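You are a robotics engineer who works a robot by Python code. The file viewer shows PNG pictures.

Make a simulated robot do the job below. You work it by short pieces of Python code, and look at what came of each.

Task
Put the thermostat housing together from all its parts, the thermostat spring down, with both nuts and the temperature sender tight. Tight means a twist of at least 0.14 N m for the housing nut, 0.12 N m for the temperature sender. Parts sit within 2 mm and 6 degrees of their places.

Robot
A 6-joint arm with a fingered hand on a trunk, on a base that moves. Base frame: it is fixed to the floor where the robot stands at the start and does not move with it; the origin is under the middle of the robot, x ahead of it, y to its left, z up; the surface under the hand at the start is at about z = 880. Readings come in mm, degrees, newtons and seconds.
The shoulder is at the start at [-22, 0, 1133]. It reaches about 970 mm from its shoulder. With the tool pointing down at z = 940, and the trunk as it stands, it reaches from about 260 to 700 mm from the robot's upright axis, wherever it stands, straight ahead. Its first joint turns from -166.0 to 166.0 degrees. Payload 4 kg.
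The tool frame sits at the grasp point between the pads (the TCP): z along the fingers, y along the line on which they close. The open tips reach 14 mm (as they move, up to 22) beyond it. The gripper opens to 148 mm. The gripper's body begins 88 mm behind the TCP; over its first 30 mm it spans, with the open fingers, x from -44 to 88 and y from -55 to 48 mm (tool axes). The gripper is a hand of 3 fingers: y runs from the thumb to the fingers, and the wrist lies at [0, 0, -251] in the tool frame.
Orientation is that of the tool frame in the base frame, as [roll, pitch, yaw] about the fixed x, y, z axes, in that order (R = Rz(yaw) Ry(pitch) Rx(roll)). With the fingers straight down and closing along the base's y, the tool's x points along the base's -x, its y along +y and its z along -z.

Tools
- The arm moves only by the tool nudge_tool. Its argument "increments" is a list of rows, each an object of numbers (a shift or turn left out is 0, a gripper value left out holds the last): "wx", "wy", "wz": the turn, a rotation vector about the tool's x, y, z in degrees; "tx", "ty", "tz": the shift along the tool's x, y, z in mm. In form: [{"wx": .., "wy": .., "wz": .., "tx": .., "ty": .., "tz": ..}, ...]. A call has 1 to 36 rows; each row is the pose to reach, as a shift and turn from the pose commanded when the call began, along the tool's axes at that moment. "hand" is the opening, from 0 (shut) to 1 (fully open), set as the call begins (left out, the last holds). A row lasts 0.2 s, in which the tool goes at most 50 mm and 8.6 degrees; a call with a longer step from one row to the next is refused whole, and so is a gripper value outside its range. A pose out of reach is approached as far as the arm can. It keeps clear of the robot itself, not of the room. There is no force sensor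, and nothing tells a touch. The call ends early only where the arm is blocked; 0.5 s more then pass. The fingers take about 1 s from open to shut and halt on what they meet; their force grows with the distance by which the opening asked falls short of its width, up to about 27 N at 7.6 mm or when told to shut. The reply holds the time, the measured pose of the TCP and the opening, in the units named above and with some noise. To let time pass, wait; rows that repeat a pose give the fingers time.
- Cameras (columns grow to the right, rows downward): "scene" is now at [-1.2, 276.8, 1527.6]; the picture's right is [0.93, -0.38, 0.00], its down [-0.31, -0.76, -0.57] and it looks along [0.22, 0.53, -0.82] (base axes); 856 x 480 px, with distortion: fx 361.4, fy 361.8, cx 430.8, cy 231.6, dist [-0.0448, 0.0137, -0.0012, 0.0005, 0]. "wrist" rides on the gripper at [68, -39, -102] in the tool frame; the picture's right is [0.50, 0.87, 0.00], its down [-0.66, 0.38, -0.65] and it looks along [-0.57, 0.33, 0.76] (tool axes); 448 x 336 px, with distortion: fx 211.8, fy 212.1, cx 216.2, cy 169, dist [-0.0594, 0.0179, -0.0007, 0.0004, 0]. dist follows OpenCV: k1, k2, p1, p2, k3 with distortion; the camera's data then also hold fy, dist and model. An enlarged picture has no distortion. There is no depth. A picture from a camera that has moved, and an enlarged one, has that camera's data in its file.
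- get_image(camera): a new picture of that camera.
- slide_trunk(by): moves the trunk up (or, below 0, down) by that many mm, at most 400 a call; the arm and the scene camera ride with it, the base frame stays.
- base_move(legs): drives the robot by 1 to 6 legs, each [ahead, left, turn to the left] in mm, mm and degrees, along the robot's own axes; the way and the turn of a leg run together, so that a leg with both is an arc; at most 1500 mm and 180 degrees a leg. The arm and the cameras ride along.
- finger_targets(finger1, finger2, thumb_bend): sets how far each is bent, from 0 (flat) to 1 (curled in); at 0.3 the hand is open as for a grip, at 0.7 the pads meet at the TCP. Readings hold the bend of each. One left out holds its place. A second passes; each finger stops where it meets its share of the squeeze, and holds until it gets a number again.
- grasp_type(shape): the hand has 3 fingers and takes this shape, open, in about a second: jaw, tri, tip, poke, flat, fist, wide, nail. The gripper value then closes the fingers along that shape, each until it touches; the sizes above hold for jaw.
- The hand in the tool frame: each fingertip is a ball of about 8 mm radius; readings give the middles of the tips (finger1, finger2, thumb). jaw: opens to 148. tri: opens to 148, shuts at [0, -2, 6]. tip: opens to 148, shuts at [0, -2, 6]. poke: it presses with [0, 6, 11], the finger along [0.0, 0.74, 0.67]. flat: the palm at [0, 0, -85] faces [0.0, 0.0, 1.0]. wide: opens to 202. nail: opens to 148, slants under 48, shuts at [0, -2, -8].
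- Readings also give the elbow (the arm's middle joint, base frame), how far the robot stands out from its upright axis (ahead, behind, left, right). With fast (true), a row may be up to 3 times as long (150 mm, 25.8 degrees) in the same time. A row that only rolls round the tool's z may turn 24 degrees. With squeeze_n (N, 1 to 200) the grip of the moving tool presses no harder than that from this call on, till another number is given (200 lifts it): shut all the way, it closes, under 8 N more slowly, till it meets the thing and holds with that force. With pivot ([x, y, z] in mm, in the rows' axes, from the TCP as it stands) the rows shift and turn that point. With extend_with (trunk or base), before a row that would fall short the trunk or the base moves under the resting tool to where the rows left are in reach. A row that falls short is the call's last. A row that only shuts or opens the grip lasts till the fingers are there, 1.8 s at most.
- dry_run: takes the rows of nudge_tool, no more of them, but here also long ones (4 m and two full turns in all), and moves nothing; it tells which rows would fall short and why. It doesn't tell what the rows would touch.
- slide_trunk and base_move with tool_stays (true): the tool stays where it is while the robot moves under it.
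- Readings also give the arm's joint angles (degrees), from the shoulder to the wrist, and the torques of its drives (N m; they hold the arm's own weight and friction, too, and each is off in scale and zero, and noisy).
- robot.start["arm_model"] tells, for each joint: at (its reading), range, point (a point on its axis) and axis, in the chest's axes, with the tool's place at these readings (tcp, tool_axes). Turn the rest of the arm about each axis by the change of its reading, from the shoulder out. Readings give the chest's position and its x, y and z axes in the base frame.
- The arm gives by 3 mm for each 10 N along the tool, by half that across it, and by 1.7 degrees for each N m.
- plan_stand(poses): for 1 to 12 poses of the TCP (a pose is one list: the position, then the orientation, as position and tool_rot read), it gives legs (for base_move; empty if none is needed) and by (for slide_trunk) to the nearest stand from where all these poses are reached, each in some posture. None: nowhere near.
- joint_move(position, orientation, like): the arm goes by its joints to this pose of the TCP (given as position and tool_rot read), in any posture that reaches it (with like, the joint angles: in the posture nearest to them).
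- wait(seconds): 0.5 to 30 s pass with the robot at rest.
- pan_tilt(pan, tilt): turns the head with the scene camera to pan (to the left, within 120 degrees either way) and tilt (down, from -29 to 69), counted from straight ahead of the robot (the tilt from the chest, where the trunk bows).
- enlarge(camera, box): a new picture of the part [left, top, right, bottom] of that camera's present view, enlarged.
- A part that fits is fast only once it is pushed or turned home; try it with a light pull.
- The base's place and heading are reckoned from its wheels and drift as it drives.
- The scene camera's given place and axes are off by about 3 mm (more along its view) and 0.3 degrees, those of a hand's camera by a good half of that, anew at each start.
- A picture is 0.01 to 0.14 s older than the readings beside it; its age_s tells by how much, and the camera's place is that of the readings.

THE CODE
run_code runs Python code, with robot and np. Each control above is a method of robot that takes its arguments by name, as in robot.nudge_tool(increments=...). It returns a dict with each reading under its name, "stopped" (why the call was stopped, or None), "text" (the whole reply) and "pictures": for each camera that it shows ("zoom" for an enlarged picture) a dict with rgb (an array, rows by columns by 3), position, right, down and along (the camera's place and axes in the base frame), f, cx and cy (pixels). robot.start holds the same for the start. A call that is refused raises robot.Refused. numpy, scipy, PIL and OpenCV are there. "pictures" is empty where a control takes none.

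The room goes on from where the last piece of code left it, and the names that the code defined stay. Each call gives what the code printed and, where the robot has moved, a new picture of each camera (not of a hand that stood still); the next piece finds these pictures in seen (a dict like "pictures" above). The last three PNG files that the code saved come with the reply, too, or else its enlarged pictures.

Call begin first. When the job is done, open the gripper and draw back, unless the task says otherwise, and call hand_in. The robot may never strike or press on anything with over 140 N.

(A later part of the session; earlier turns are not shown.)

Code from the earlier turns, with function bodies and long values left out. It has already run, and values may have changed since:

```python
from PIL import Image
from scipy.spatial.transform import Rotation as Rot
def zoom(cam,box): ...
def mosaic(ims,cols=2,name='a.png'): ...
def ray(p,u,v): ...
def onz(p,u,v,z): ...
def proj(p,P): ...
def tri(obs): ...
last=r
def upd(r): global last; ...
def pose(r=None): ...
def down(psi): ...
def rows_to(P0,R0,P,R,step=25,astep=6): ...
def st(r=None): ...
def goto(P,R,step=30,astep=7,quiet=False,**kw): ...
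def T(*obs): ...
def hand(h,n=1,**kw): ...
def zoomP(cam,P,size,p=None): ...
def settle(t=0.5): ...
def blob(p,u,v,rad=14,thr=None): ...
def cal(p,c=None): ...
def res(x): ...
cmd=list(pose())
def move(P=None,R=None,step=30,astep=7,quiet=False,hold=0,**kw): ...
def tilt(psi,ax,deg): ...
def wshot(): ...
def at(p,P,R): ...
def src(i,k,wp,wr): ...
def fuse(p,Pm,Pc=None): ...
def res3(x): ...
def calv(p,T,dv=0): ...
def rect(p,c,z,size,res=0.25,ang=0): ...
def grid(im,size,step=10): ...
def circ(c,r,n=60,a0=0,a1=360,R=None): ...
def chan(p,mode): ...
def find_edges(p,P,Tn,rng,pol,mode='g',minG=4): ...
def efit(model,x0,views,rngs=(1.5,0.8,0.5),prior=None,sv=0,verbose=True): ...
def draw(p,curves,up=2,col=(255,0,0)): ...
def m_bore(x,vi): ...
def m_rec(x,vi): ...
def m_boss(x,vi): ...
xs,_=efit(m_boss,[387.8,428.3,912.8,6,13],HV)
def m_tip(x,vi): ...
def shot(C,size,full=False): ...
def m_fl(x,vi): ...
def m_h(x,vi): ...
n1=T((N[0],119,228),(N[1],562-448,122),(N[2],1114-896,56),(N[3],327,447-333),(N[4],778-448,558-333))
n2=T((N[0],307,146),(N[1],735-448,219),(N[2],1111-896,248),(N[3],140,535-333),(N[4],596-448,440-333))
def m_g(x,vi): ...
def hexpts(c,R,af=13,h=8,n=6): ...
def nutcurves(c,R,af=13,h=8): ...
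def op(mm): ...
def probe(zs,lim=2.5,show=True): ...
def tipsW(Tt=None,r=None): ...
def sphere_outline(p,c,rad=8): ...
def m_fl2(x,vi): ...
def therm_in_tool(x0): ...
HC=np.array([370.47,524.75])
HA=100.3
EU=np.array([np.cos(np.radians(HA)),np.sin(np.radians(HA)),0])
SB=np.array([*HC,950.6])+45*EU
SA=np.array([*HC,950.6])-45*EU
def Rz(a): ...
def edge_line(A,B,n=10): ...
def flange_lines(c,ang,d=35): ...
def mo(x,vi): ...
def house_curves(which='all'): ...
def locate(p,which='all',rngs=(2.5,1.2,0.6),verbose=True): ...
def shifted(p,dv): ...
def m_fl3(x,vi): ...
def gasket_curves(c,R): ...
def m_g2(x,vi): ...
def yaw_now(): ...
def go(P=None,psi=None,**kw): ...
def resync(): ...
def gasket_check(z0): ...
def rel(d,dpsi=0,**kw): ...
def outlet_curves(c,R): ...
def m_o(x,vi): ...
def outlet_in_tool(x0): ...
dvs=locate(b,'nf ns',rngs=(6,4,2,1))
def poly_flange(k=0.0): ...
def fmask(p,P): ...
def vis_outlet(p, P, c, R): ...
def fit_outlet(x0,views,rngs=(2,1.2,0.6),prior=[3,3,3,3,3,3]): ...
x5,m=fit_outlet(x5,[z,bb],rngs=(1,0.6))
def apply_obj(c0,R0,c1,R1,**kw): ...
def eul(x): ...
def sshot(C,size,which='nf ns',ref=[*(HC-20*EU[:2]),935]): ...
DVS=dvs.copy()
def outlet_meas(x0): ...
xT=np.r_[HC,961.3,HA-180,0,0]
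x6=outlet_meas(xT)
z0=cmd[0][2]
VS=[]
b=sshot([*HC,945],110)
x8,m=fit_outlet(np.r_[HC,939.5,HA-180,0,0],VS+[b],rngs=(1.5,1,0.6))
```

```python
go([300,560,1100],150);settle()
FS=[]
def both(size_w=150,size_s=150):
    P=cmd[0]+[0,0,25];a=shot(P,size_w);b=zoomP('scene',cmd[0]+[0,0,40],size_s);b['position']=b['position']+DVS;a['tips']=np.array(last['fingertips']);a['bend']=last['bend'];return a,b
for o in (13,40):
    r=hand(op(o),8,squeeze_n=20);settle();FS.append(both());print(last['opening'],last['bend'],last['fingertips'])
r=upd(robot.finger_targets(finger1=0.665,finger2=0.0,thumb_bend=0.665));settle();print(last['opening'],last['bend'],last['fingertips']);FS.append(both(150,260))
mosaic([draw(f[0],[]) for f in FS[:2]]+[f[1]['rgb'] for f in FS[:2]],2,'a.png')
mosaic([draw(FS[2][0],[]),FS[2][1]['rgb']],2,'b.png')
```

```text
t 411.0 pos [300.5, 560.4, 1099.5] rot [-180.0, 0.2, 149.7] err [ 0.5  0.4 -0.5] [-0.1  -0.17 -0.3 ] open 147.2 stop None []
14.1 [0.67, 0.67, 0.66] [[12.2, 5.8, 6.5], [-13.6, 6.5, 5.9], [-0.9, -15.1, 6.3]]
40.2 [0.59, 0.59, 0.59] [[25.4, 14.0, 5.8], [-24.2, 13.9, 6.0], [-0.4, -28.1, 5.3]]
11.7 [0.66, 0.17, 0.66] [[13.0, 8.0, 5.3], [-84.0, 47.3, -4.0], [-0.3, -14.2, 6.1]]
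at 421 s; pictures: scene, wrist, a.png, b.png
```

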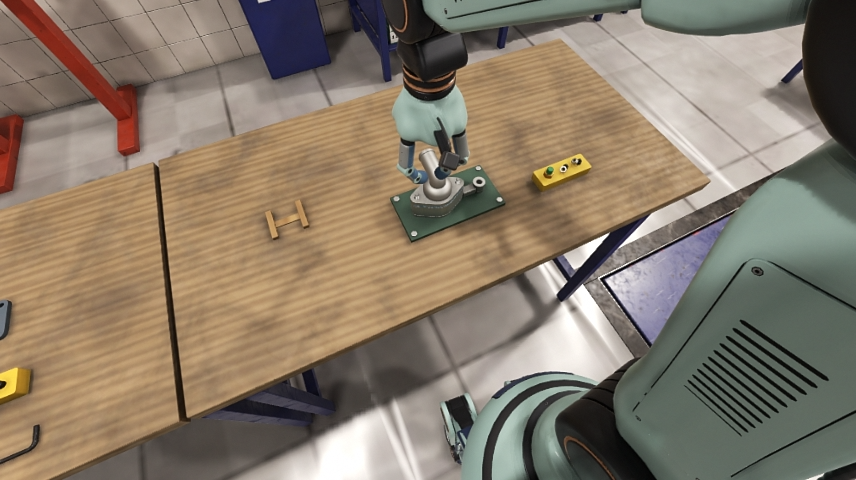

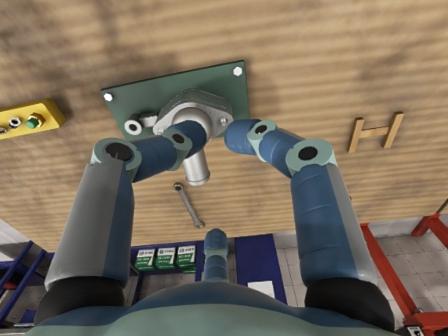

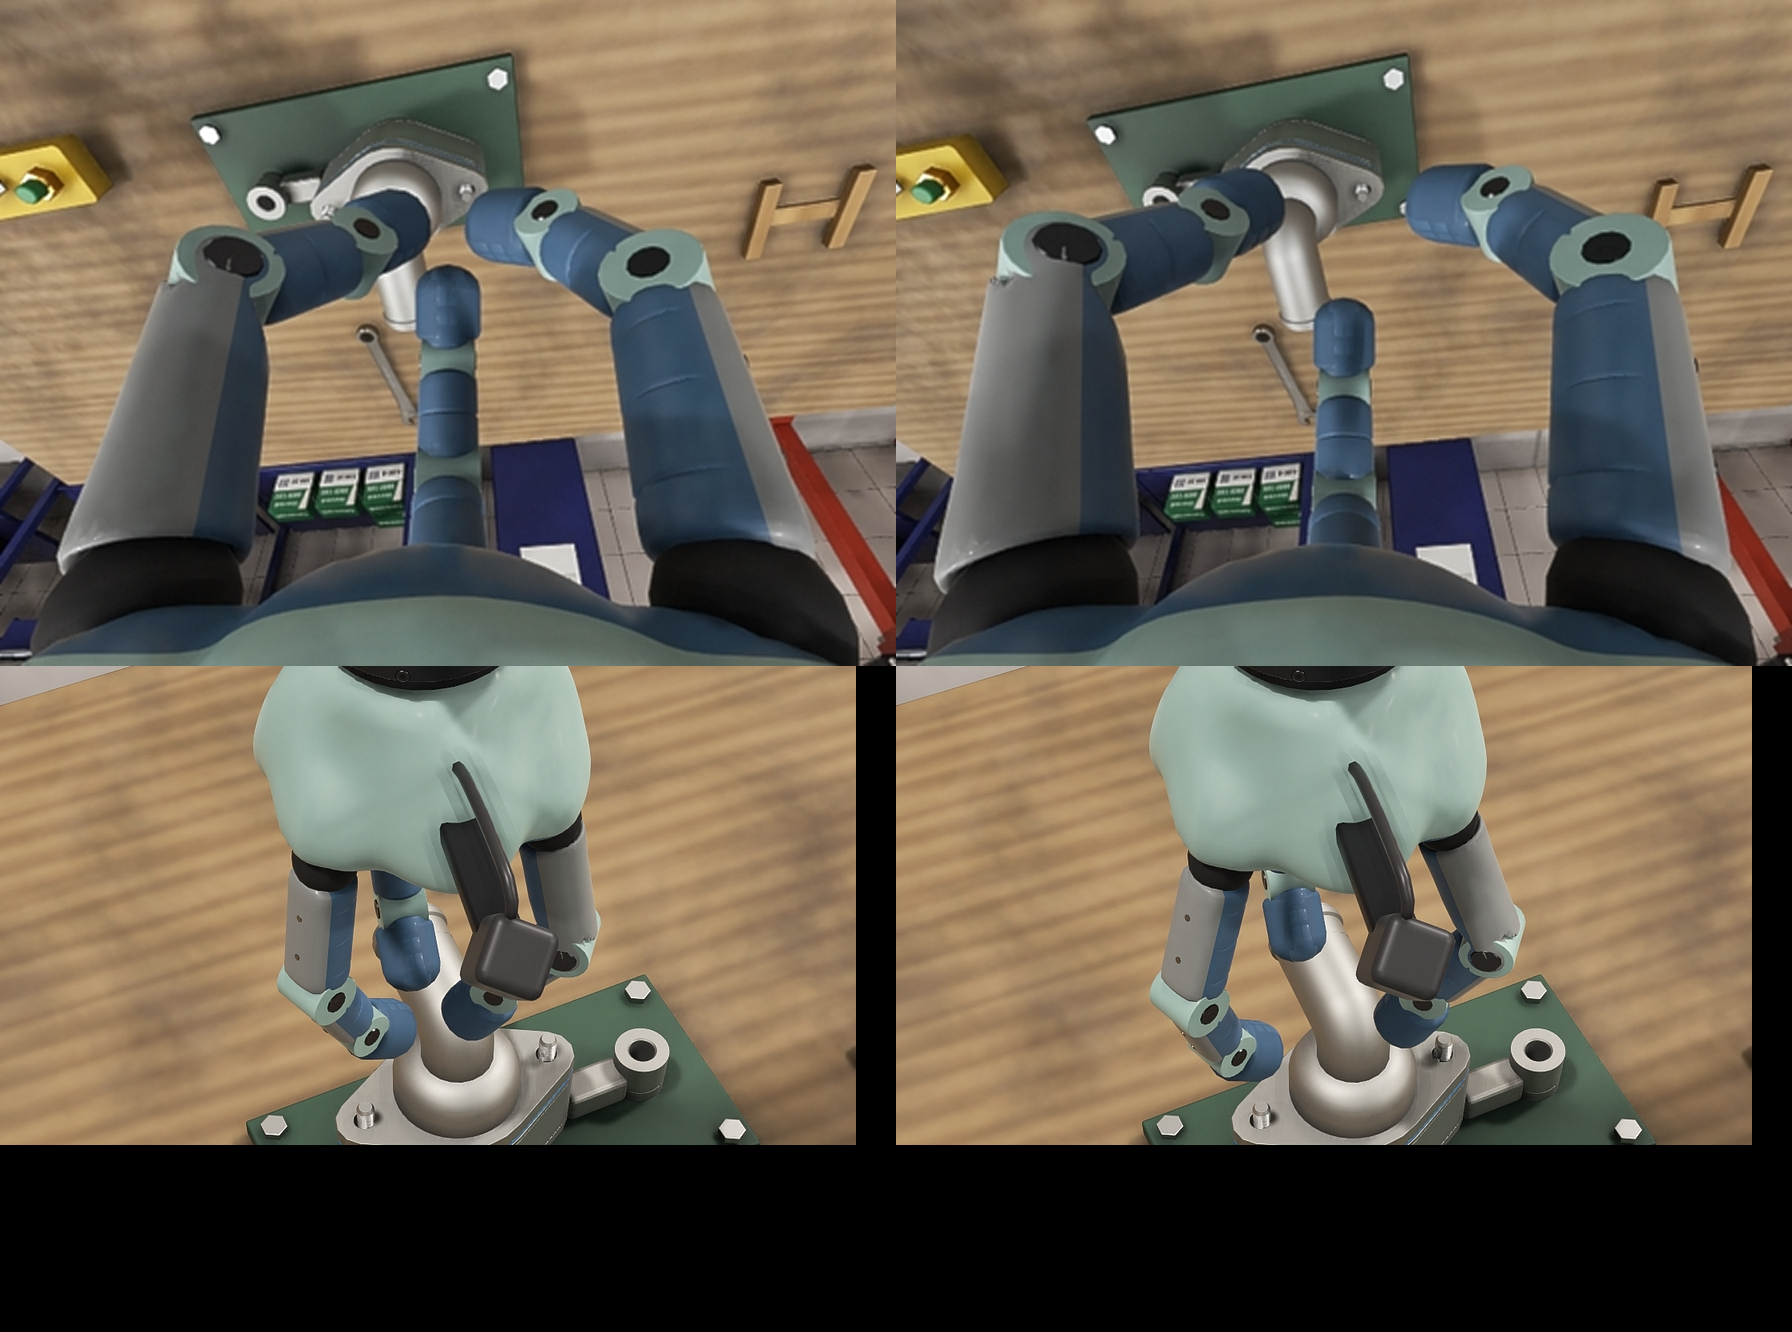

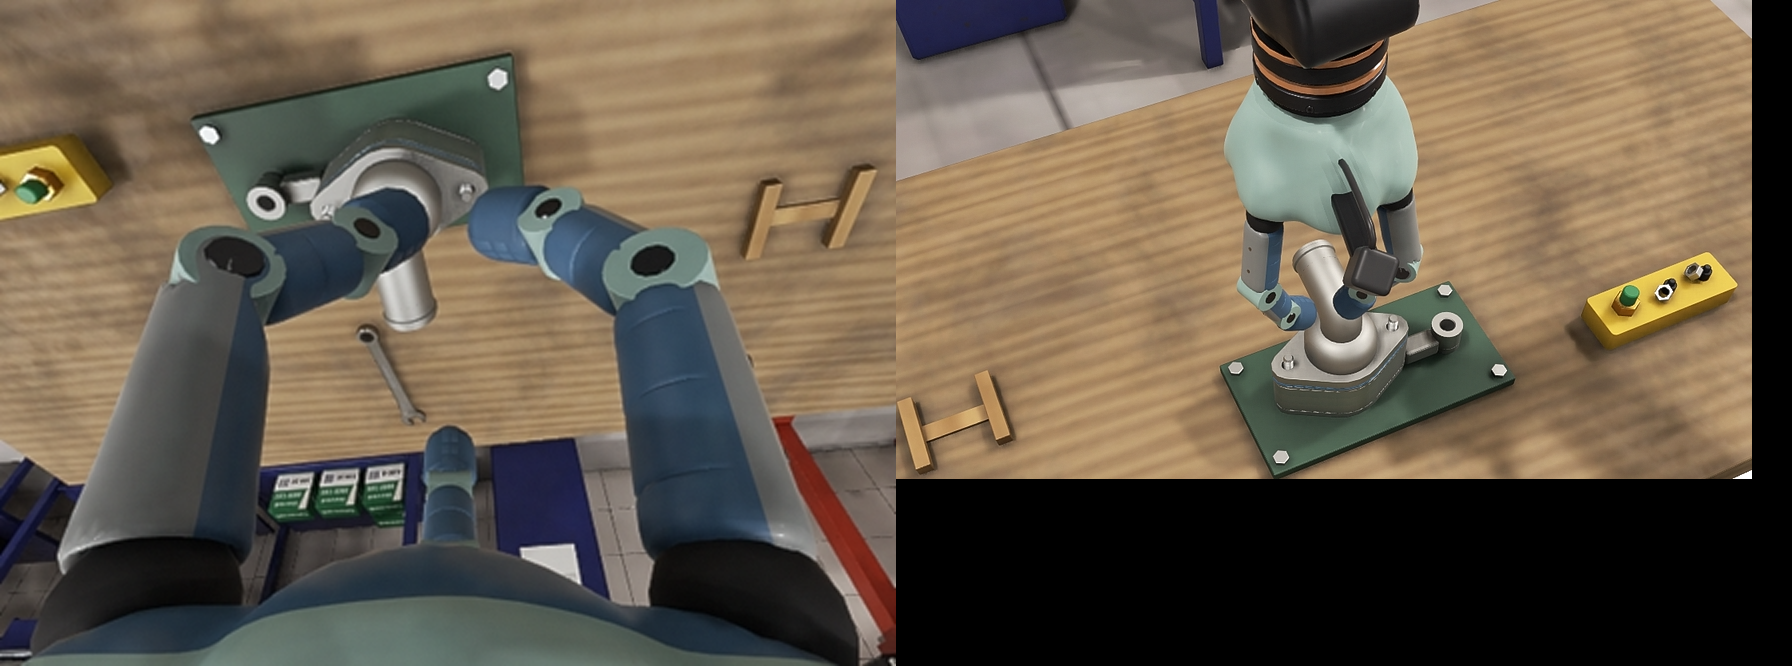

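```python
def to_tool(a,X): return a['T'][1].inv().apply(X-a['T'][0])
def fr(X,f):
    ang={0:30,1:150,2:270}[f];e=Rz(ang).apply([1,0,0]);n=Rz(ang).apply([0,1,0]);return np.array([X@e,X@n,X[2]])
for k,L_ in enumerate([[(0,544,209,372,371),(0,648,260,337,335),(2,367,228,492,332),(2,233,256,565,296)],[(0,1493-896,187,1240-896,391),(0,1606-896,247,1208-896,348),(2,1215-896,209,1423-896,337),(2,1065-896,242,1486-896,296)]]):
    a,b=FS[k]
    for f,u,v,u2,v2 in L_:
        X,e=tri([(a,u/2,v/2),(b,u2,v2)]);print(k,f,fr(to_tool(a,X),f),np.round(e,1),'tip',fr(a['tips'][f],f))
ims=[]
r=upd(robot.finger_targets(finger1=0.55,thumb_bend=0.55))
r=upd(robot.finger_targets(finger2=1.0));settle(1);print(last['opening'],last['bend'],last['fingertips'])
r=upd(robot.finger_targets(finger1=0.665,thumb_bend=0.665));settle();print(last['opening'],last['bend'],last['fingertips'])
go(None,60);settle();FC=both(150,170)
r=upd(robot.grasp_type(shape='poke'));settle(1);print(last['opening'],last['bend'],last['fingertips']);FP=both(150,170)
mosaic([draw(FC[0],[]),FC[1]['rgb'],draw(FP[0],[]),FP[1]['rgb']],2,'a.png')
```

```text
0 0 [ 31.04 -10.    -9.01] [0.8 0.8] tip [13.47 -1.08  6.5 ]
0 0 [ 45.4  -11.68 -40.45] [0.6 0.6] tip [13.47 -1.08  6.5 ]
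0 2 [25.6   2.29 -3.56] [0.6 0.6] tip [15.1 -0.9  6.3]
0 2 [ 49.01   0.6  -28.18] [0.8 0.8] tip [15.1 -0.9  6.3]
1 0 [43.36 -9.92 -9.76] [1. 1.] tip [29.   -0.58  5.8 ]
1 0 [ 54.59 -10.52 -41.47] [0.8 0.8] tip [29.   -0.58  5.8 ]
1 2 [37.58  0.75 -2.72] [0.4 0.4] tip [28.1 -0.4  5.3]
1 2 [ 57.74   6.82 -37.63] [0.7 0.7] tip [28.1 -0.4  5.3]
46.9 [0.55, 0.62, 0.55] [[30.6, 18.1, 5.4], [-19.3, 11.1, 7.5], [0.0, -35.6, 6.4]]
10.1 [0.66, 0.93, 0.67] [[12.9, 7.8, 6.8], [18.8, -11.3, -32.2], [-0.1, -12.5, 4.1]]
t 428.6 pos [300.6, 560.5, 1099.9] rot [179.8, 0.2, 60.1] err [ 0.6  0.5 -0.1] [-0.27 -0.07  0.1 ] open 7.0 stop None []
0.0 [0.78, 0.78, 0.89] [[16.5, 9.1, -31.9], [-16.0, 9.8, -31.7], [0.0, -0.1, 6.0]]
at 432 s; pictures: scene, wrist, a.png
```

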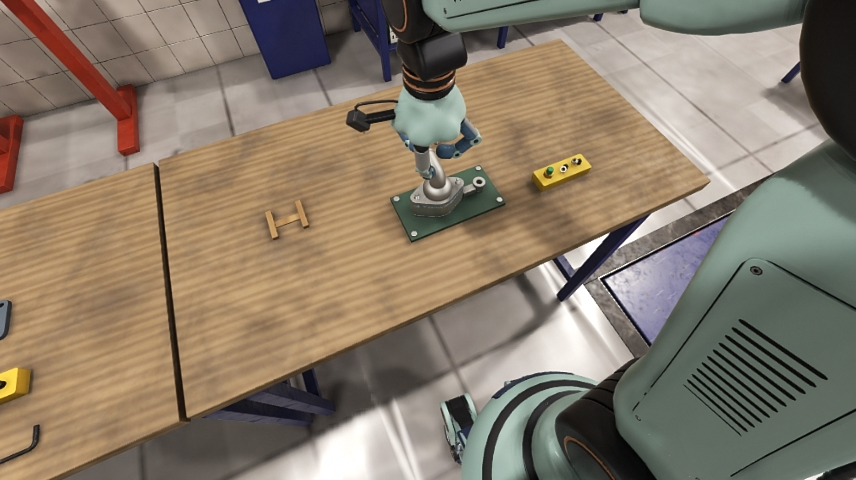

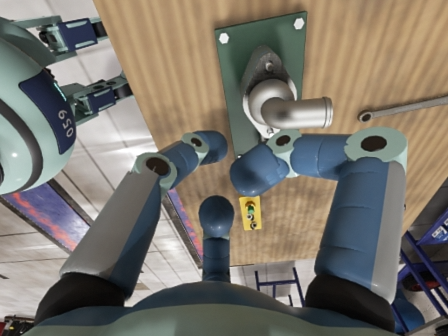

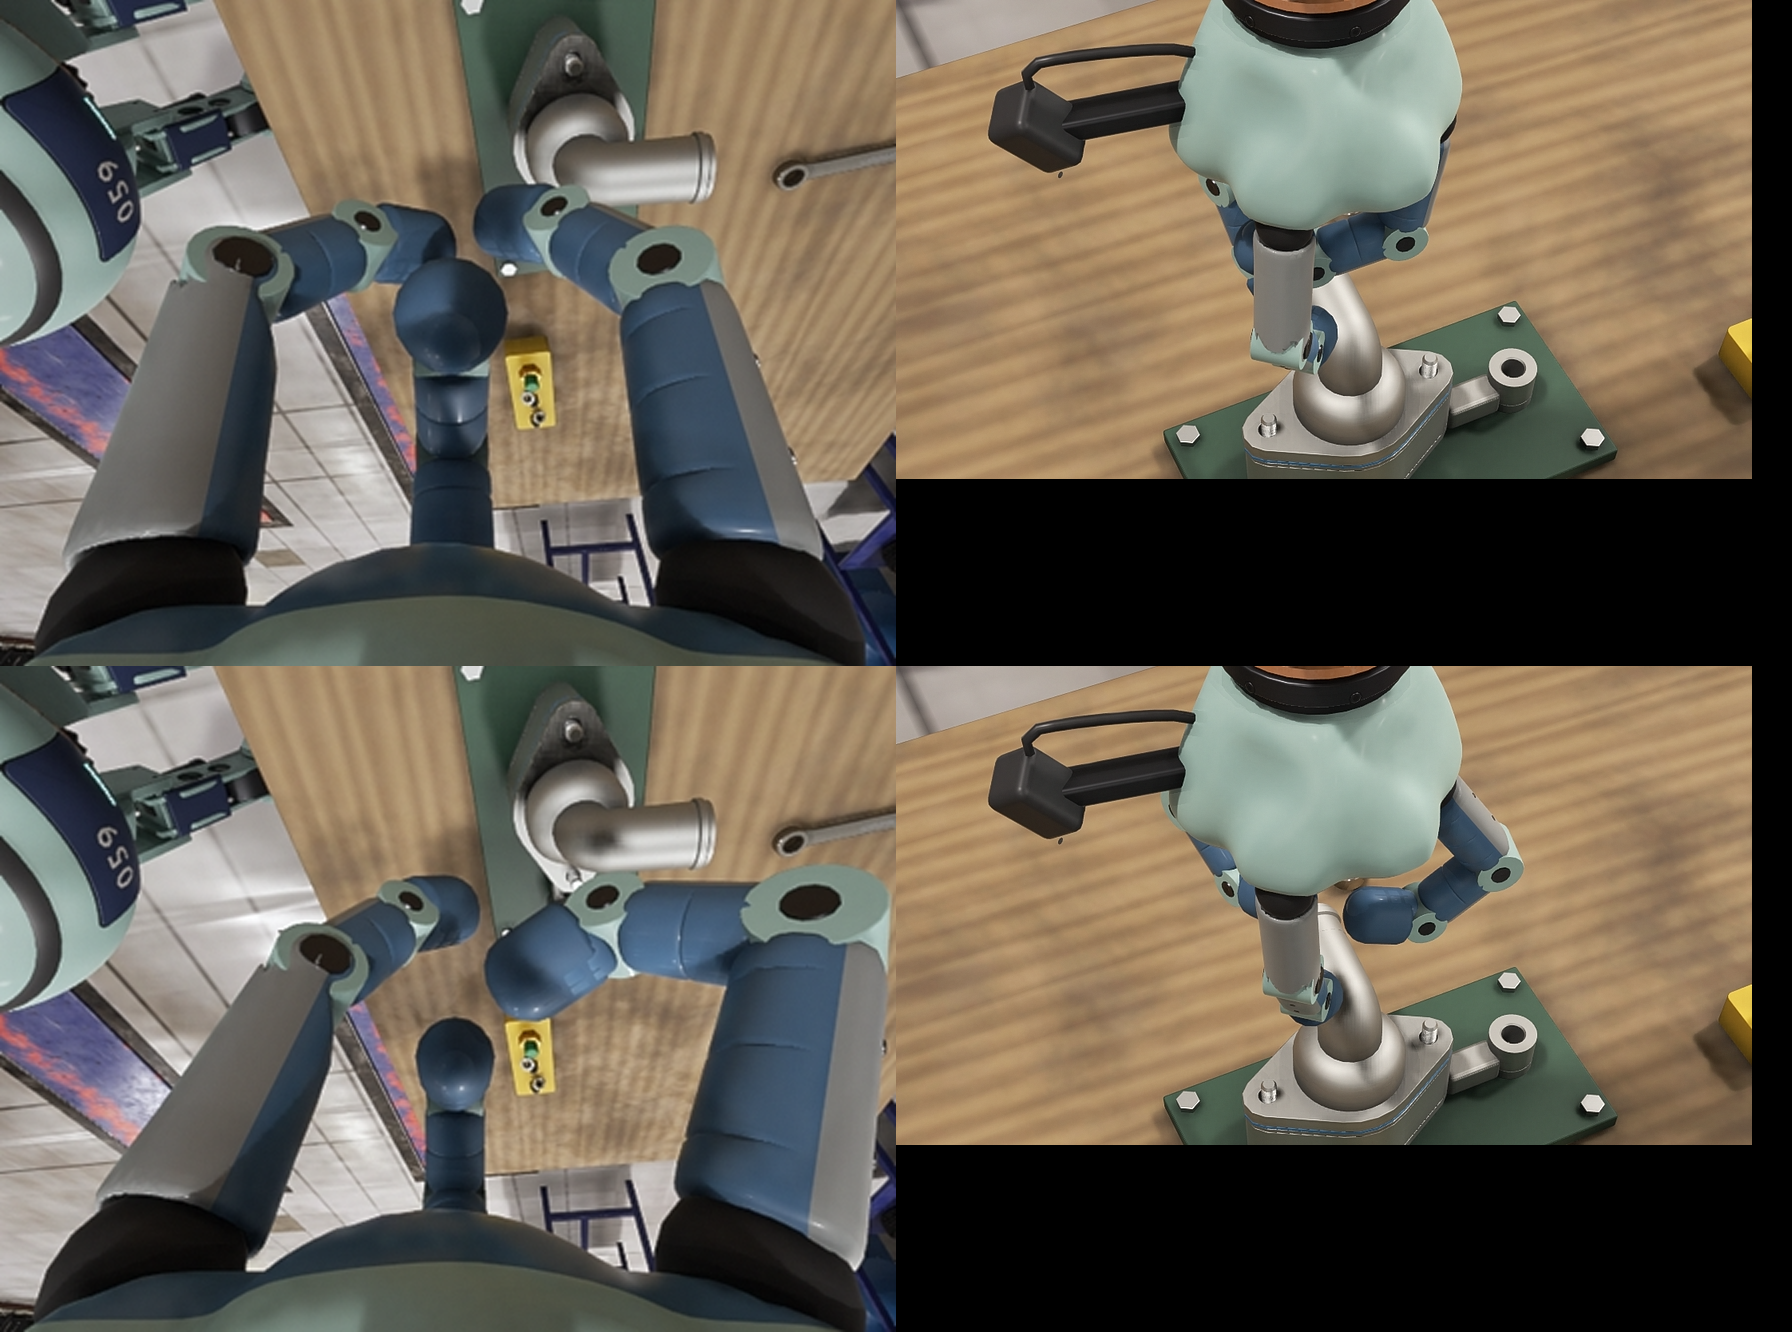

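```python
r=upd(robot.grasp_type(shape='jaw'));hand(1,3)
go([380,300,1060],60)
VR=[]
for psi in (10,70,130,190,250):
    go([383,240,975],psi);settle()
    a=shot([383,238,908],130);a['n1']=calv(zoomP('wrist',[378,236,910],32,a['full']),a['T']);a['n2']=calv(zoomP('wrist',[393,202,910],32,a['full']),a['T']);a['s']=calv(zoomP('wrist',[376.5,271.7,915],45,a['full']),a['T']);VR.append(a)
mosaic([v['n1']['rgb'] for v in VR[:4]]+[v['n2']['rgb'] for v in VR[:4]]+[v['s']['rgb'] for v in VR[:4]],4,'a.png')
```

```text
t 435.9 pos [379.8, 299.8, 1060.2] rot [-180.0, 0.0, 60.0] err [-0.2 -0.2  0.2] [ 0.  0. -0.] open 147.3 stop None []
t 437.9 pos [382.5, 240.5, 975.4] rot [-179.7, -0.1, 9.9] err [-0.5  0.5  0.4] [ 0.31 -0.05 -0.1 ] open 147.3 stop None []
t 440.5 pos [382.5, 240.6, 975.6] rot [-179.9, -0.3, 70.1] err [-0.5  0.6  0.6] [ 0.32 -0.01  0.1 ] open 147.3 stop None []
t 443.2 pos [382.8, 240.3, 975.6] rot [-180.0, -0.2, 130.2] err [-0.2  0.3  0.6] [0.15 0.13 0.2 ] open 147.3 stop None []
t 445.8 pos [382.7, 240.4, 975.6] rot [179.9, 0.1, -169.9] err [-0.3  0.4  0.6] [ 0.12 -0.08  0.1 ] open 147.3 stop None []
t 448.0 pos [384.8, 240.8, 975.3] rot [-180.0, -0.4, -123.9] err [1.8 0.8 0.3] [ -0.36   0.18 -13.9 ] open 147.3 stop None ['out of reach, approached as far as the arm can: row 8 (row 8: joint 6 at its end (1 is at the shoulder); short by 1.0 mm and 7.0 degrees)']
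at 448 s; pictures: scene, wrist, a.png
```

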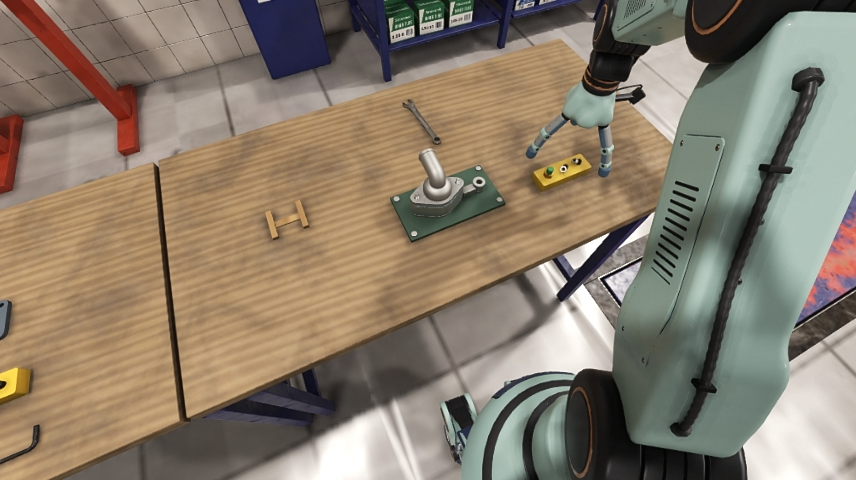

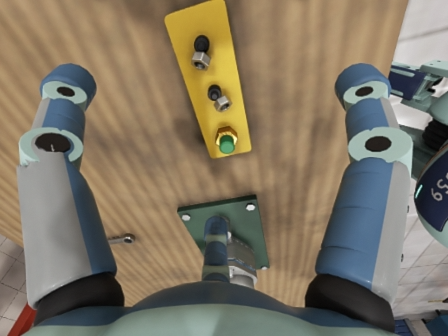

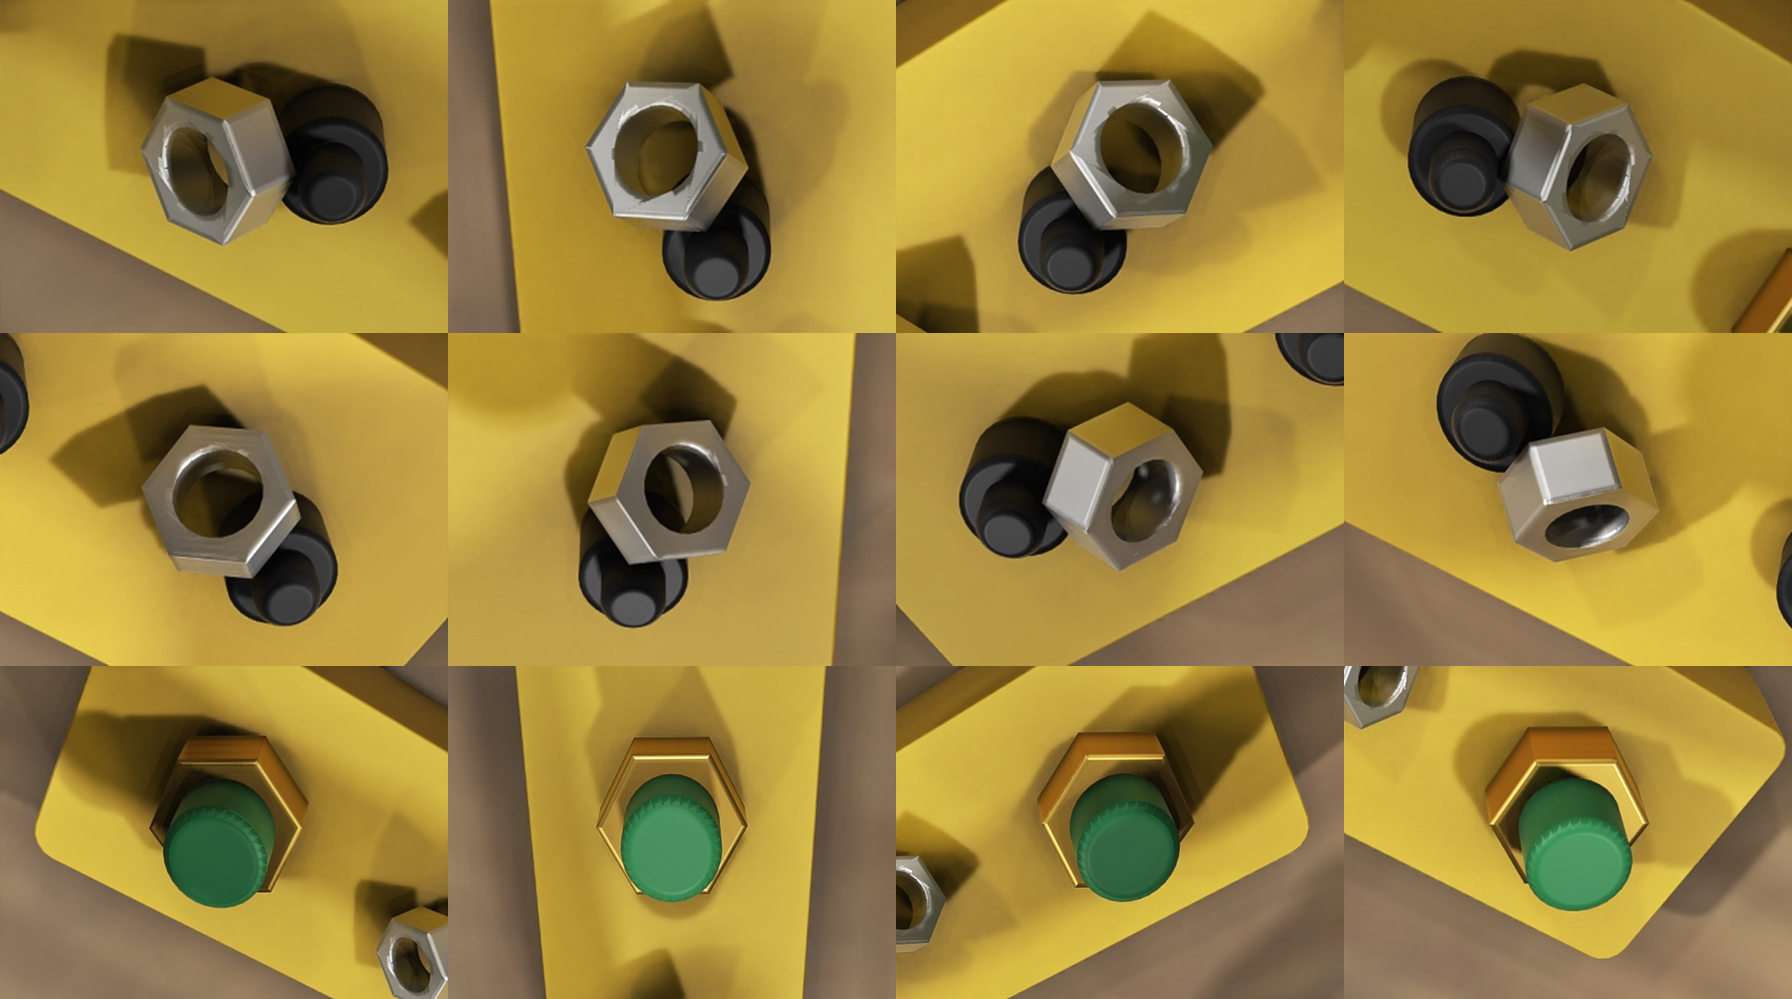

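```python
_go=go
def go(P=None,psi=None,**kw):
    Pp=cmd[0] if P is None else P
    if psi is not None:
        az=np.degrees(np.arctan2(Pp[1]-455,Pp[0]+50));assert abs(az+90-psi)<169,('roll limit',az,psi)
    return _go(P,psi,**kw)
cmd[0]=VR[-1]['T'][0].copy();cmd[1]=VR[-1]['T'][1]
def sync(poses):
    E=[]
    for P,psi in poses:
        go(P,psi,quiet=True);settle();p=wshot();Pm=p['pose'][0];Pf,Rk=fuse(p,Pm)
        E.append(np.r_[(Rk*cmd[1].inv()).as_rotvec(degrees=True),Pf-cmd[0]])
    D=np.mean(E,0);print(np.array(E));cmd[0]=cmd[0]+D[3:];cmd[1]=Rot.from_rotvec(D[:3],degrees=True)*cmd[1]
sync([([380,260,985],190),([376,280,975],150),([370,265,980],110),([380,270,970],70)])
Sv=[v['s'] for v in VR[:4]];N1=[v['n1'] for v in VR[:4]];N2=[v['n2'] for v in VR[:4]]
print('hex top corner');T((Sv[0],255,755-666),(Sv[1],746-448,826-666))
print('hex top corner');T((Sv[0],179,756-666),(Sv[1],708-448,756-666),(Sv[2],1193-896,825-666))
print('hex bottom corner');T((Sv[0],191,736-666),(Sv[1],709-448,738-666))
def m_sh(x,vi): h=hexpts(x[:3],Rz(x[3]),x[4],n=6);return [(h[0],h[1],0,'g')]
def m_cap(x,vi): return [(*circ(x[:3],x[3]),0,'g')]
xc,_=efit(m_cap,[376.5,271.7,923.7,5],Sv,rngs=(.8,.5),sv=.3)
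def fit_nut(x0,views,rngs=(1.2,0.7,0.4),prior=None,sv=0.0):
    def m(x,vi):
        R=Rot.from_rotvec(x[3:6],degrees=True);h=hexpts(x[:3],R,12.9,n=6);return [(h[0],h[1],0,'g'),(*circ(x[:3],4.1,24,R=R),0,'g')]
    x,dv=efit(m,x0,views,rngs=rngs,prior=prior,sv=sv);return x,m
def nut_pnp(p,uv):
    V=hexpts(np.zeros(3),Rz(0),13)[2];best=None
    return V
def nut_from_corners(obs_,c0):
    # obs_: list of (view, [6 corner pixels ccw seen from above]) with unknown cyclic shift
    V=hexpts(np.zeros(3),Rz(0),12.8)[2];best=None
    import itertools
    for sh in itertools.product(range(6),repeat=len(obs_)-1):
        sh=(0,)+sh
        X=np.array([tri([(p,*c[(k+s)%6]) for (p,c),s in zip(obs_,sh)])[0] for k in range(6)])
        R,rms=Rot.align_vectors(X-X.mean(0),V);e=rms+np.linalg.norm(X.mean(0)-c0)*0.2
        if best is None or e<best[0]: best=(e,X.mean(0),R)
    return np.r_[best[1],best[2].as_rotvec(degrees=True)],best[0]
def ccw(c,ox,oy): return [(u-ox,v-oy) for u,v in c]
c1a=ccw([(625,82),(586,148),(614,215),(688,217),(727,151),(698,84)],448,0)
c1b=ccw([(1098,81),(1071,151),(1113,215),(1186,213),(1212,146),(1170,80)],896,0)
c2a=ccw([(189,426),(143,487),(172,556),(249,560),(295,499),(264,427)],0,333)
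c2b=ccw([(641,426),(616,496),(656,557),(727,551),(750,483),(711,420)],448,333)
xn1,e1=nut_from_corners([(N1[1],c1a),(N1[2],c1b)],n1);xn2,e2=nut_from_corners([(N2[0],c2a),(N2[1],c2b)],n2);print(xn1,e1,xn2,e2)
xn1,m=fit_nut(xn1,N1,sv=.3);xn2,m=fit_nut(xn2,N2,sv=.3)
for x in (xn1,xn2):
    R=Rot.from_rotvec(x[3:],degrees=True);ax=R.apply([0,0,1]);print('axis',ax,np.degrees(np.arccos(ax[2])),np.degrees(np.arctan2(ax[1],ax[0])));print(hexpts(x[:3],R)[2])
mosaic([draw(p,nutcurves(x[:3],Rot.from_rotvec(x[3:],degrees=True)),1) for x,NN in ((xn1,N1),(xn2,N2)) for p in NN],4,'a.png')
```

```text
[[-0.44 -0.19 -0.01 -0.47  0.63 -0.82]
 [-0.36 -0.18 -0.12 -0.53  0.28 -0.7 ]
 [-0.36  0.11 -0.14 -1.15  1.66 -0.68]
 [-0.07 -0.06 -0.   -0.81  0.23 -0.02]]
hex top corner
[386.82 273.97 911.42] [0.3 0.3]
hex top corner
[379.97 282.08 911.8 ] [0.32 0.51 0.3 ]
hex bottom corner
[379.88 281.87 901.51] [0.04 0.04]
fit [376.17 271.88 923.89   5.57] n 199 med mm 0.077
[376.25 238.88 911.9  -42.16   7.95  96.45] 1.1939239218370727 [393.63 204.05 911.02 -32.12  29.19  37.69] 1.2332862707626309
fit [376.4  238.59 911.67 -48.56   6.73  95.1 ] n 211 med mm 0.115
fit [393.52 204.59 911.59 -33.82  34.87  35.3 ] n 224 med mm 0.059
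axis [-0.46  0.51  0.73] 43.22712117987448 132.32618163322803
[[372.9  242.8  906.53]
 [369.74 236.43 908.95]
 [373.24 232.23 914.09]
 [379.9  234.38 916.81]
 [383.06 240.75 914.39]
 [379.56 244.95 909.25]]
axis [0.34 0.66 0.67] 47.75628349768576 62.88871366139682
[[395.27 209.34 906.06]
 [388.47 209.6  909.21]
 [386.72 204.85 914.75]
 [391.77 199.83 917.13]
 [398.57 199.57 913.97]
 [400.32 204.32 908.44]]
at 457 s; pictures: scene, wrist, a.png
```

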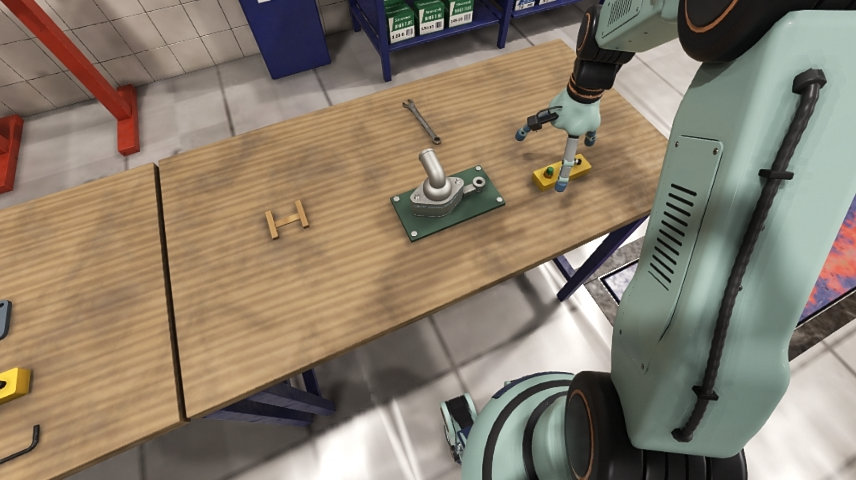

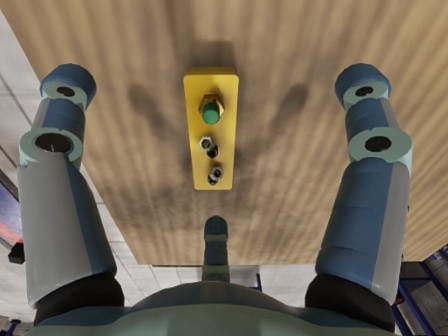

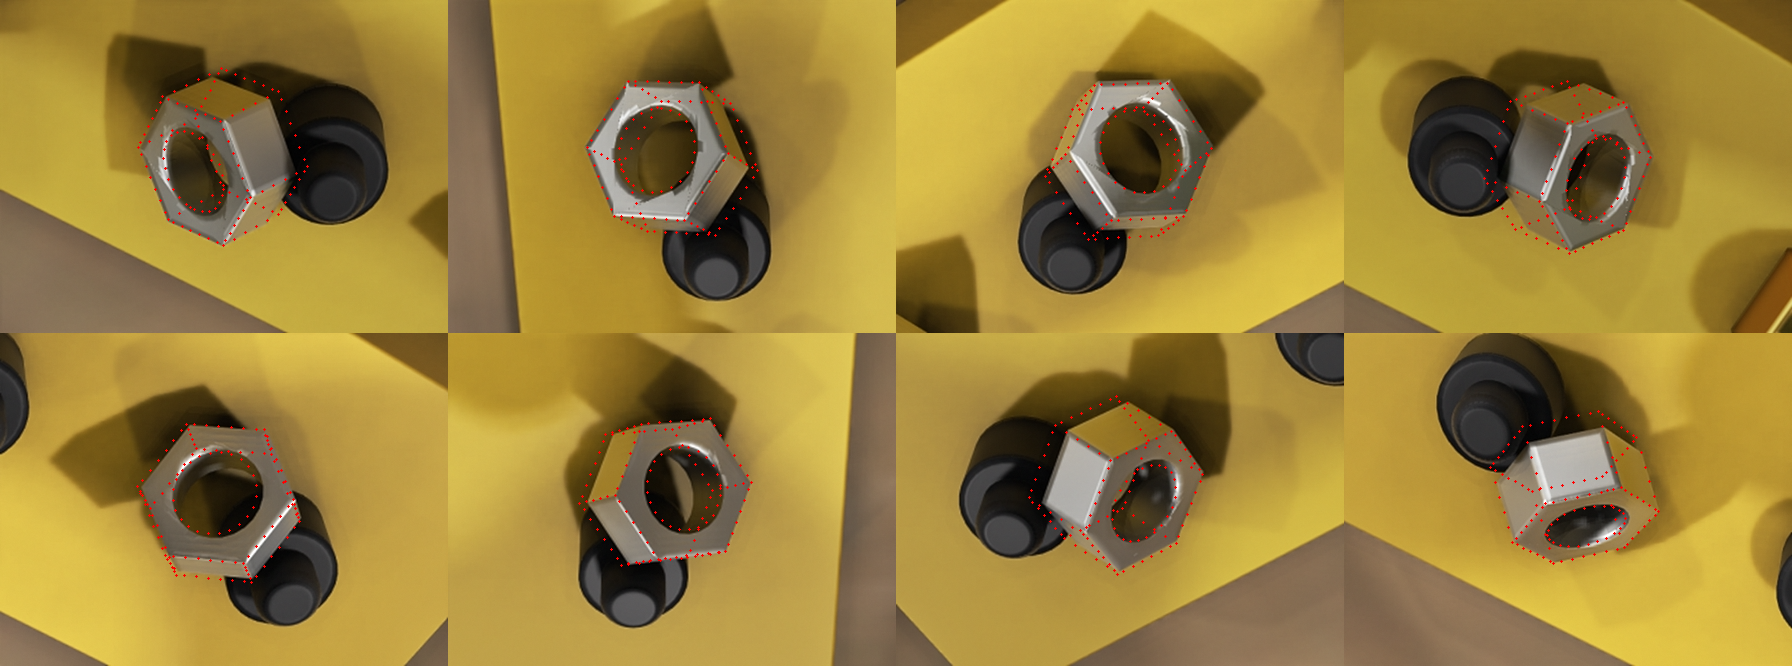

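```python
xh,_=efit(m_sh,[376.2,271.9,911.6,41,18.5],Sv,rngs=(.8,.5),sv=.3)
SP=xh[:2].copy()
r=upd(robot.grasp_type(shape='tri'))
go([*SP,960],131,hand=op(30),squeeze_n=15,hold=4)
go([*SP,920],step=10,hold=2);settle()
a=shot([*SP,912],70)
x,_=efit(lambda x,vi:m_sh(np.r_[x,xh[3:]],0)+m_cap(np.r_[x[:2],x[2]+12.3,xc[3]],0),xh[:3],[a],rngs=(1.5,.8,.5),prior=[2,2,.7])
print('in tool',to_tool(a,x),a['T'][0],cmd[0])
Image.fromarray(draw(a,m_sh(np.r_[x,xh[3:]],0)+m_cap(np.r_[x[:2],x[2]+12.3,xc[3]],0))).save('a.png')
```

```text
fit [376.14 272.27 912.54  40.49  18.18] n 123 med mm 0.056
t 460.6 pos [375.7, 272.7, 959.6] rot [179.8, -0.1, 130.9] err [-0.44  0.43 -0.4 ] [ 0.21 -0.09 -0.1 ] open 27.1 stop None []
t 461.9 pos [377.8, 271.9, 919.4] rot [179.8, -0.1, 130.9] err [ 1.66 -0.37 -0.6 ] [ 0.21 -0.09 -0.1 ] open 27.4 stop None []
fit [375.85 272.54 912.99] n 72 med mm 0.147
in tool [ 1.31 -0.79  6.64] [377.29 272.03 919.63] [376.14 272.27 920.  ]
at 462 s; pictures: scene, wrist, a.png
```

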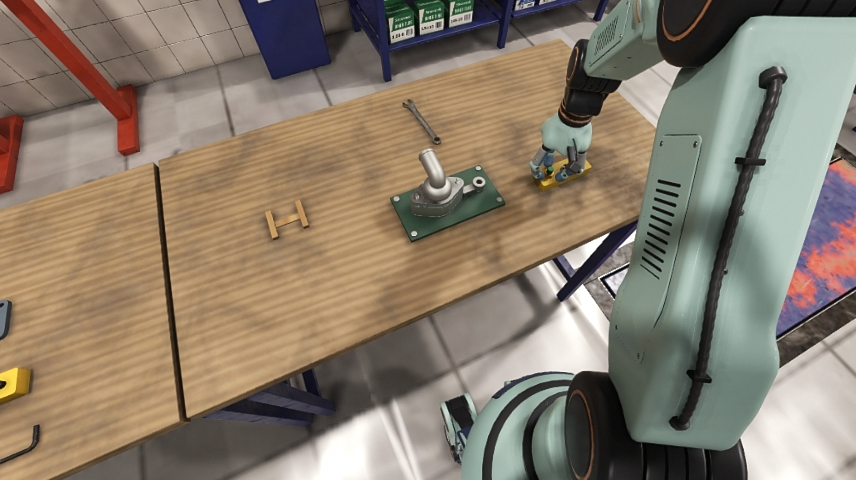

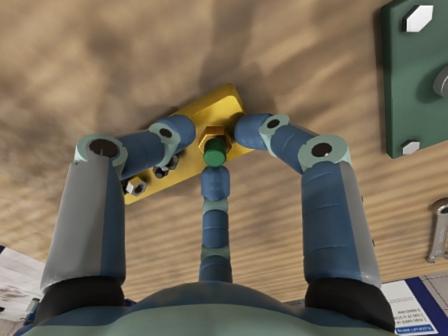

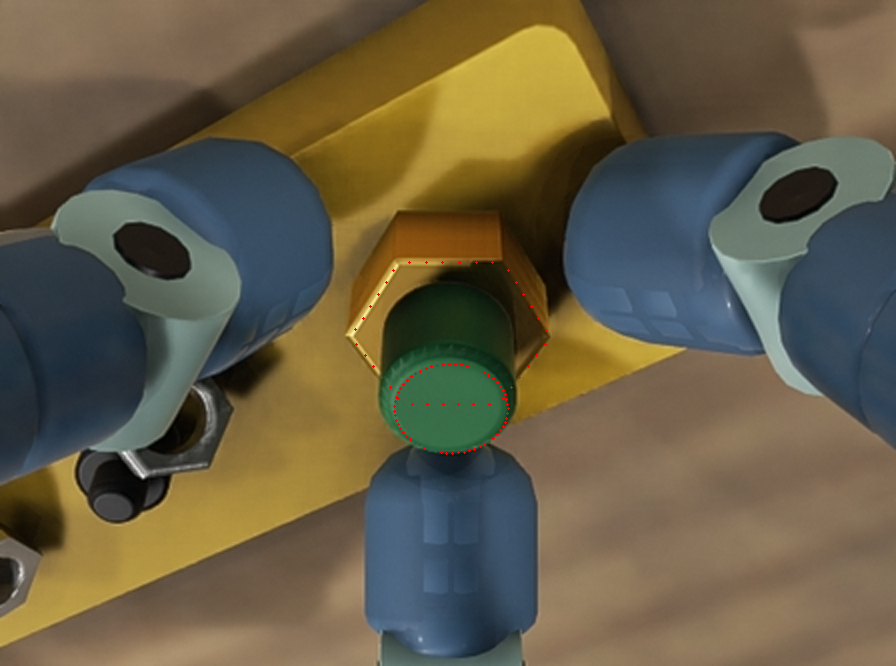

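```python
rel([-0.6,0.2,0],quiet=True)
o=probe(np.arange(918.5,913,-0.8),lim=0.8)
rel([0,0,0.9],quiet=True,hold=1)
r=hand(0,8,squeeze_n=14);print(r['opening'],r['fingertips'],r['joint torques'])
r=settle(1);print(r['opening'],r['fingertips'],r['joint torques'])
a=shot([*SP,912],70)
rel([0,0,8],step=2,hold=2);print(last['fingertips'],last['joint torques'])
a2=shot([*SP,918],70)
mosaic([draw(a,[]),draw(a2,[])],2,'a.png')
```

```text
918.5 [375.8, 273.4, 918.5] 0.0 [-17.57  -4.52  -0.09  -0.04] [6.6 6.4 5.5] 27.4
917.7 [375.4, 273.5, 917.8] 0.1 [-17.97  -4.34   0.05   0.01] [6.6 6.4 5.5] 27.4
916.9 [375.4, 273.5, 917.8] 0.9 [-17.67  -4.53  -0.03  -0.01] [6.6 6.4 5.5] 27.4
916.1 [375.3, 273.5, 917.6] 1.5 [-16.25  -4.07  -0.07  -0.05] [6.6 6.1 5.5] 28.9
15.9 [[12.5, 7.2, 5.6], [-12.2, 7.4, 5.7], [-0.3, -14.3, 5.5]] [1.36, -18.05, 0.01, -4.67, -0.1, -0.03, -0.04]
15.9 [[12.5, 7.2, 5.6], [-12.2, 7.4, 5.7], [-0.3, -14.3, 5.5]] [1.26, -17.76, 0.02, -4.71, -0.09, -0.03, -0.03]
t 470.3 pos [375.6, 271.7, 924.4] rot [179.8, -0.1, 130.9] err [ 0.06 -0.77 -0.6 ] [ 0.21 -0.09 -0.1 ] open 15.9 stop None []
[[12.5, 7.2, 5.6], [-12.2, 7.4, 5.7], [-0.3, -14.3, 5.5]] [1.24, -17.43, -0.08, -5.01, -0.07, 0.04, -0.01]
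at 470 s; pictures: scene, wrist, a.png
```

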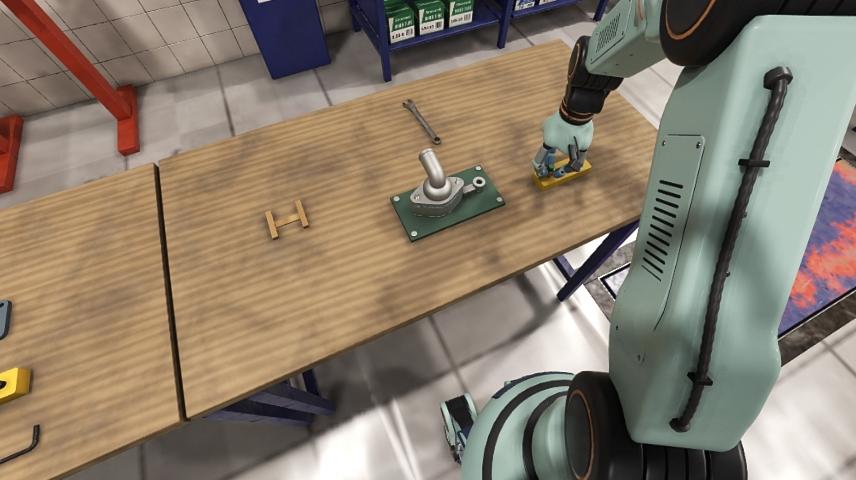

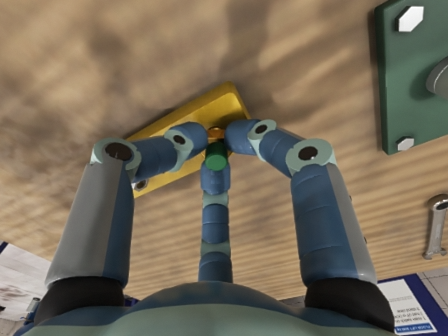

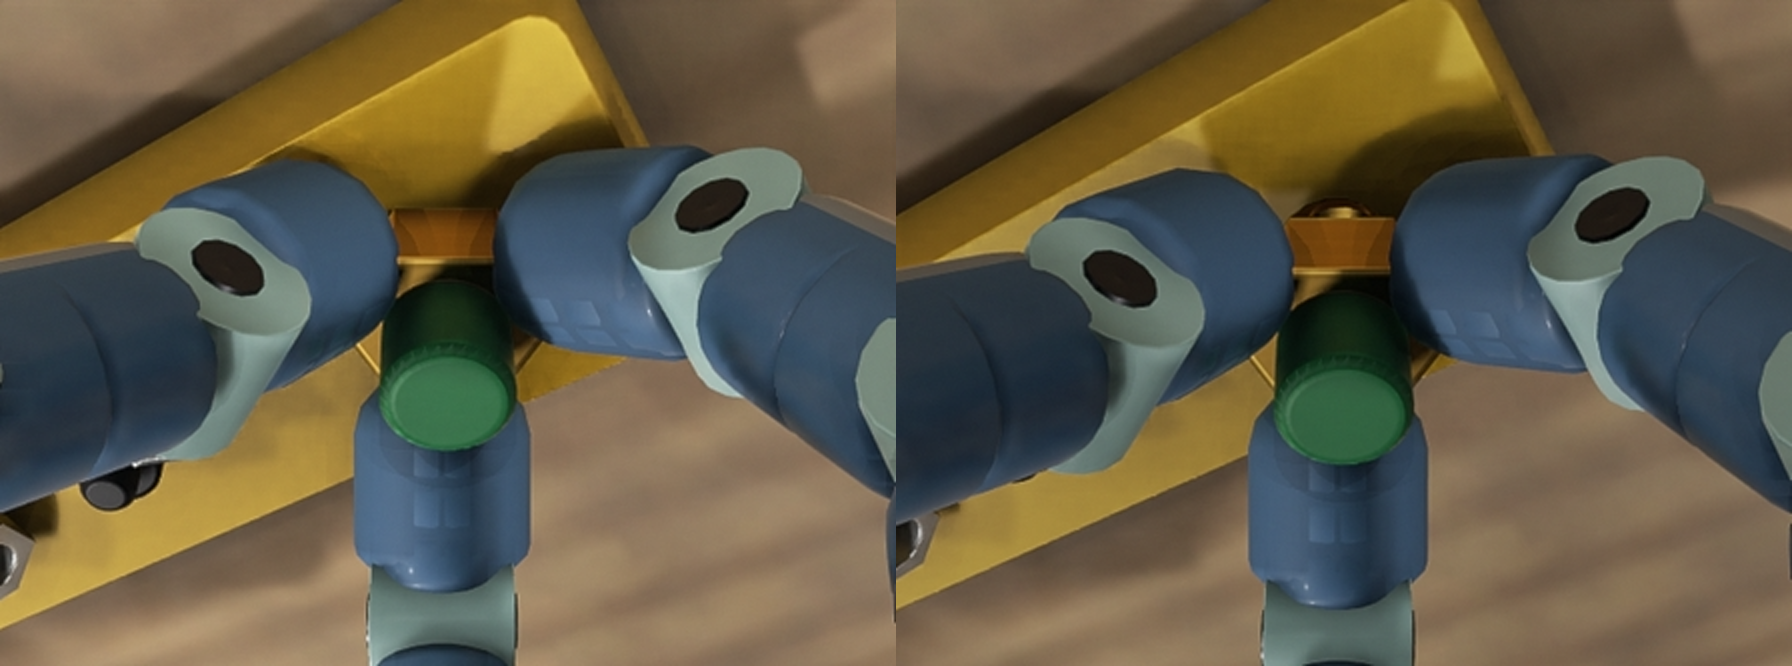

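```python
rel([0,0,50],step=4)
BP=xs[:2].copy()
go([*BP,975],160.3,step=12,astep=4)
go([*BP,958],step=5,hold=2);settle()
a=shot([*(BP+10*EU[:2]),915],170);dv=locate(a,'nf');a=shifted(a,dv);print(a['T'][0]-cmd[0])
z=calv(zoomP('wrist',[*BP,940],70,a['full']),a['T'])
b=sshot([*BP,935],70,which='nf')
ax=np.c_[np.full(30,BP[0]),np.full(30,BP[1]),np.linspace(913.6,971.6,30)]
mosaic([draw(a,house_curves('nf')),draw(z,[ax]),draw(b,[ax]+house_curves('nf'),1)],2,'a.png')
```

```text
t 473.2 pos [376.2, 273.4, 976.1] rot [179.8, -0.1, 130.9] err [0.66 0.93 1.1 ] [ 0.21 -0.09 -0.1 ] open 16.0 stop None []
t 476.4 pos [389.1, 428.2, 976.3] rot [180.0, -0.2, 160.6] err [ 1.23 -0.49  1.3 ] [0.07 0.19 0.3 ] open 16.0 stop None []
t 477.6 pos [388.8, 428.8, 959.2] rot [-180.0, -0.2, 160.5] err [0.93 0.11 1.2 ] [0.07 0.19 0.2 ] open 16.0 stop None []
fit [0.03 0.43 1.7 ] n 62 med mm 0.136
[ 0.25 -0.14  2.13]
at 478 s; pictures: scene, wrist, a.png
```

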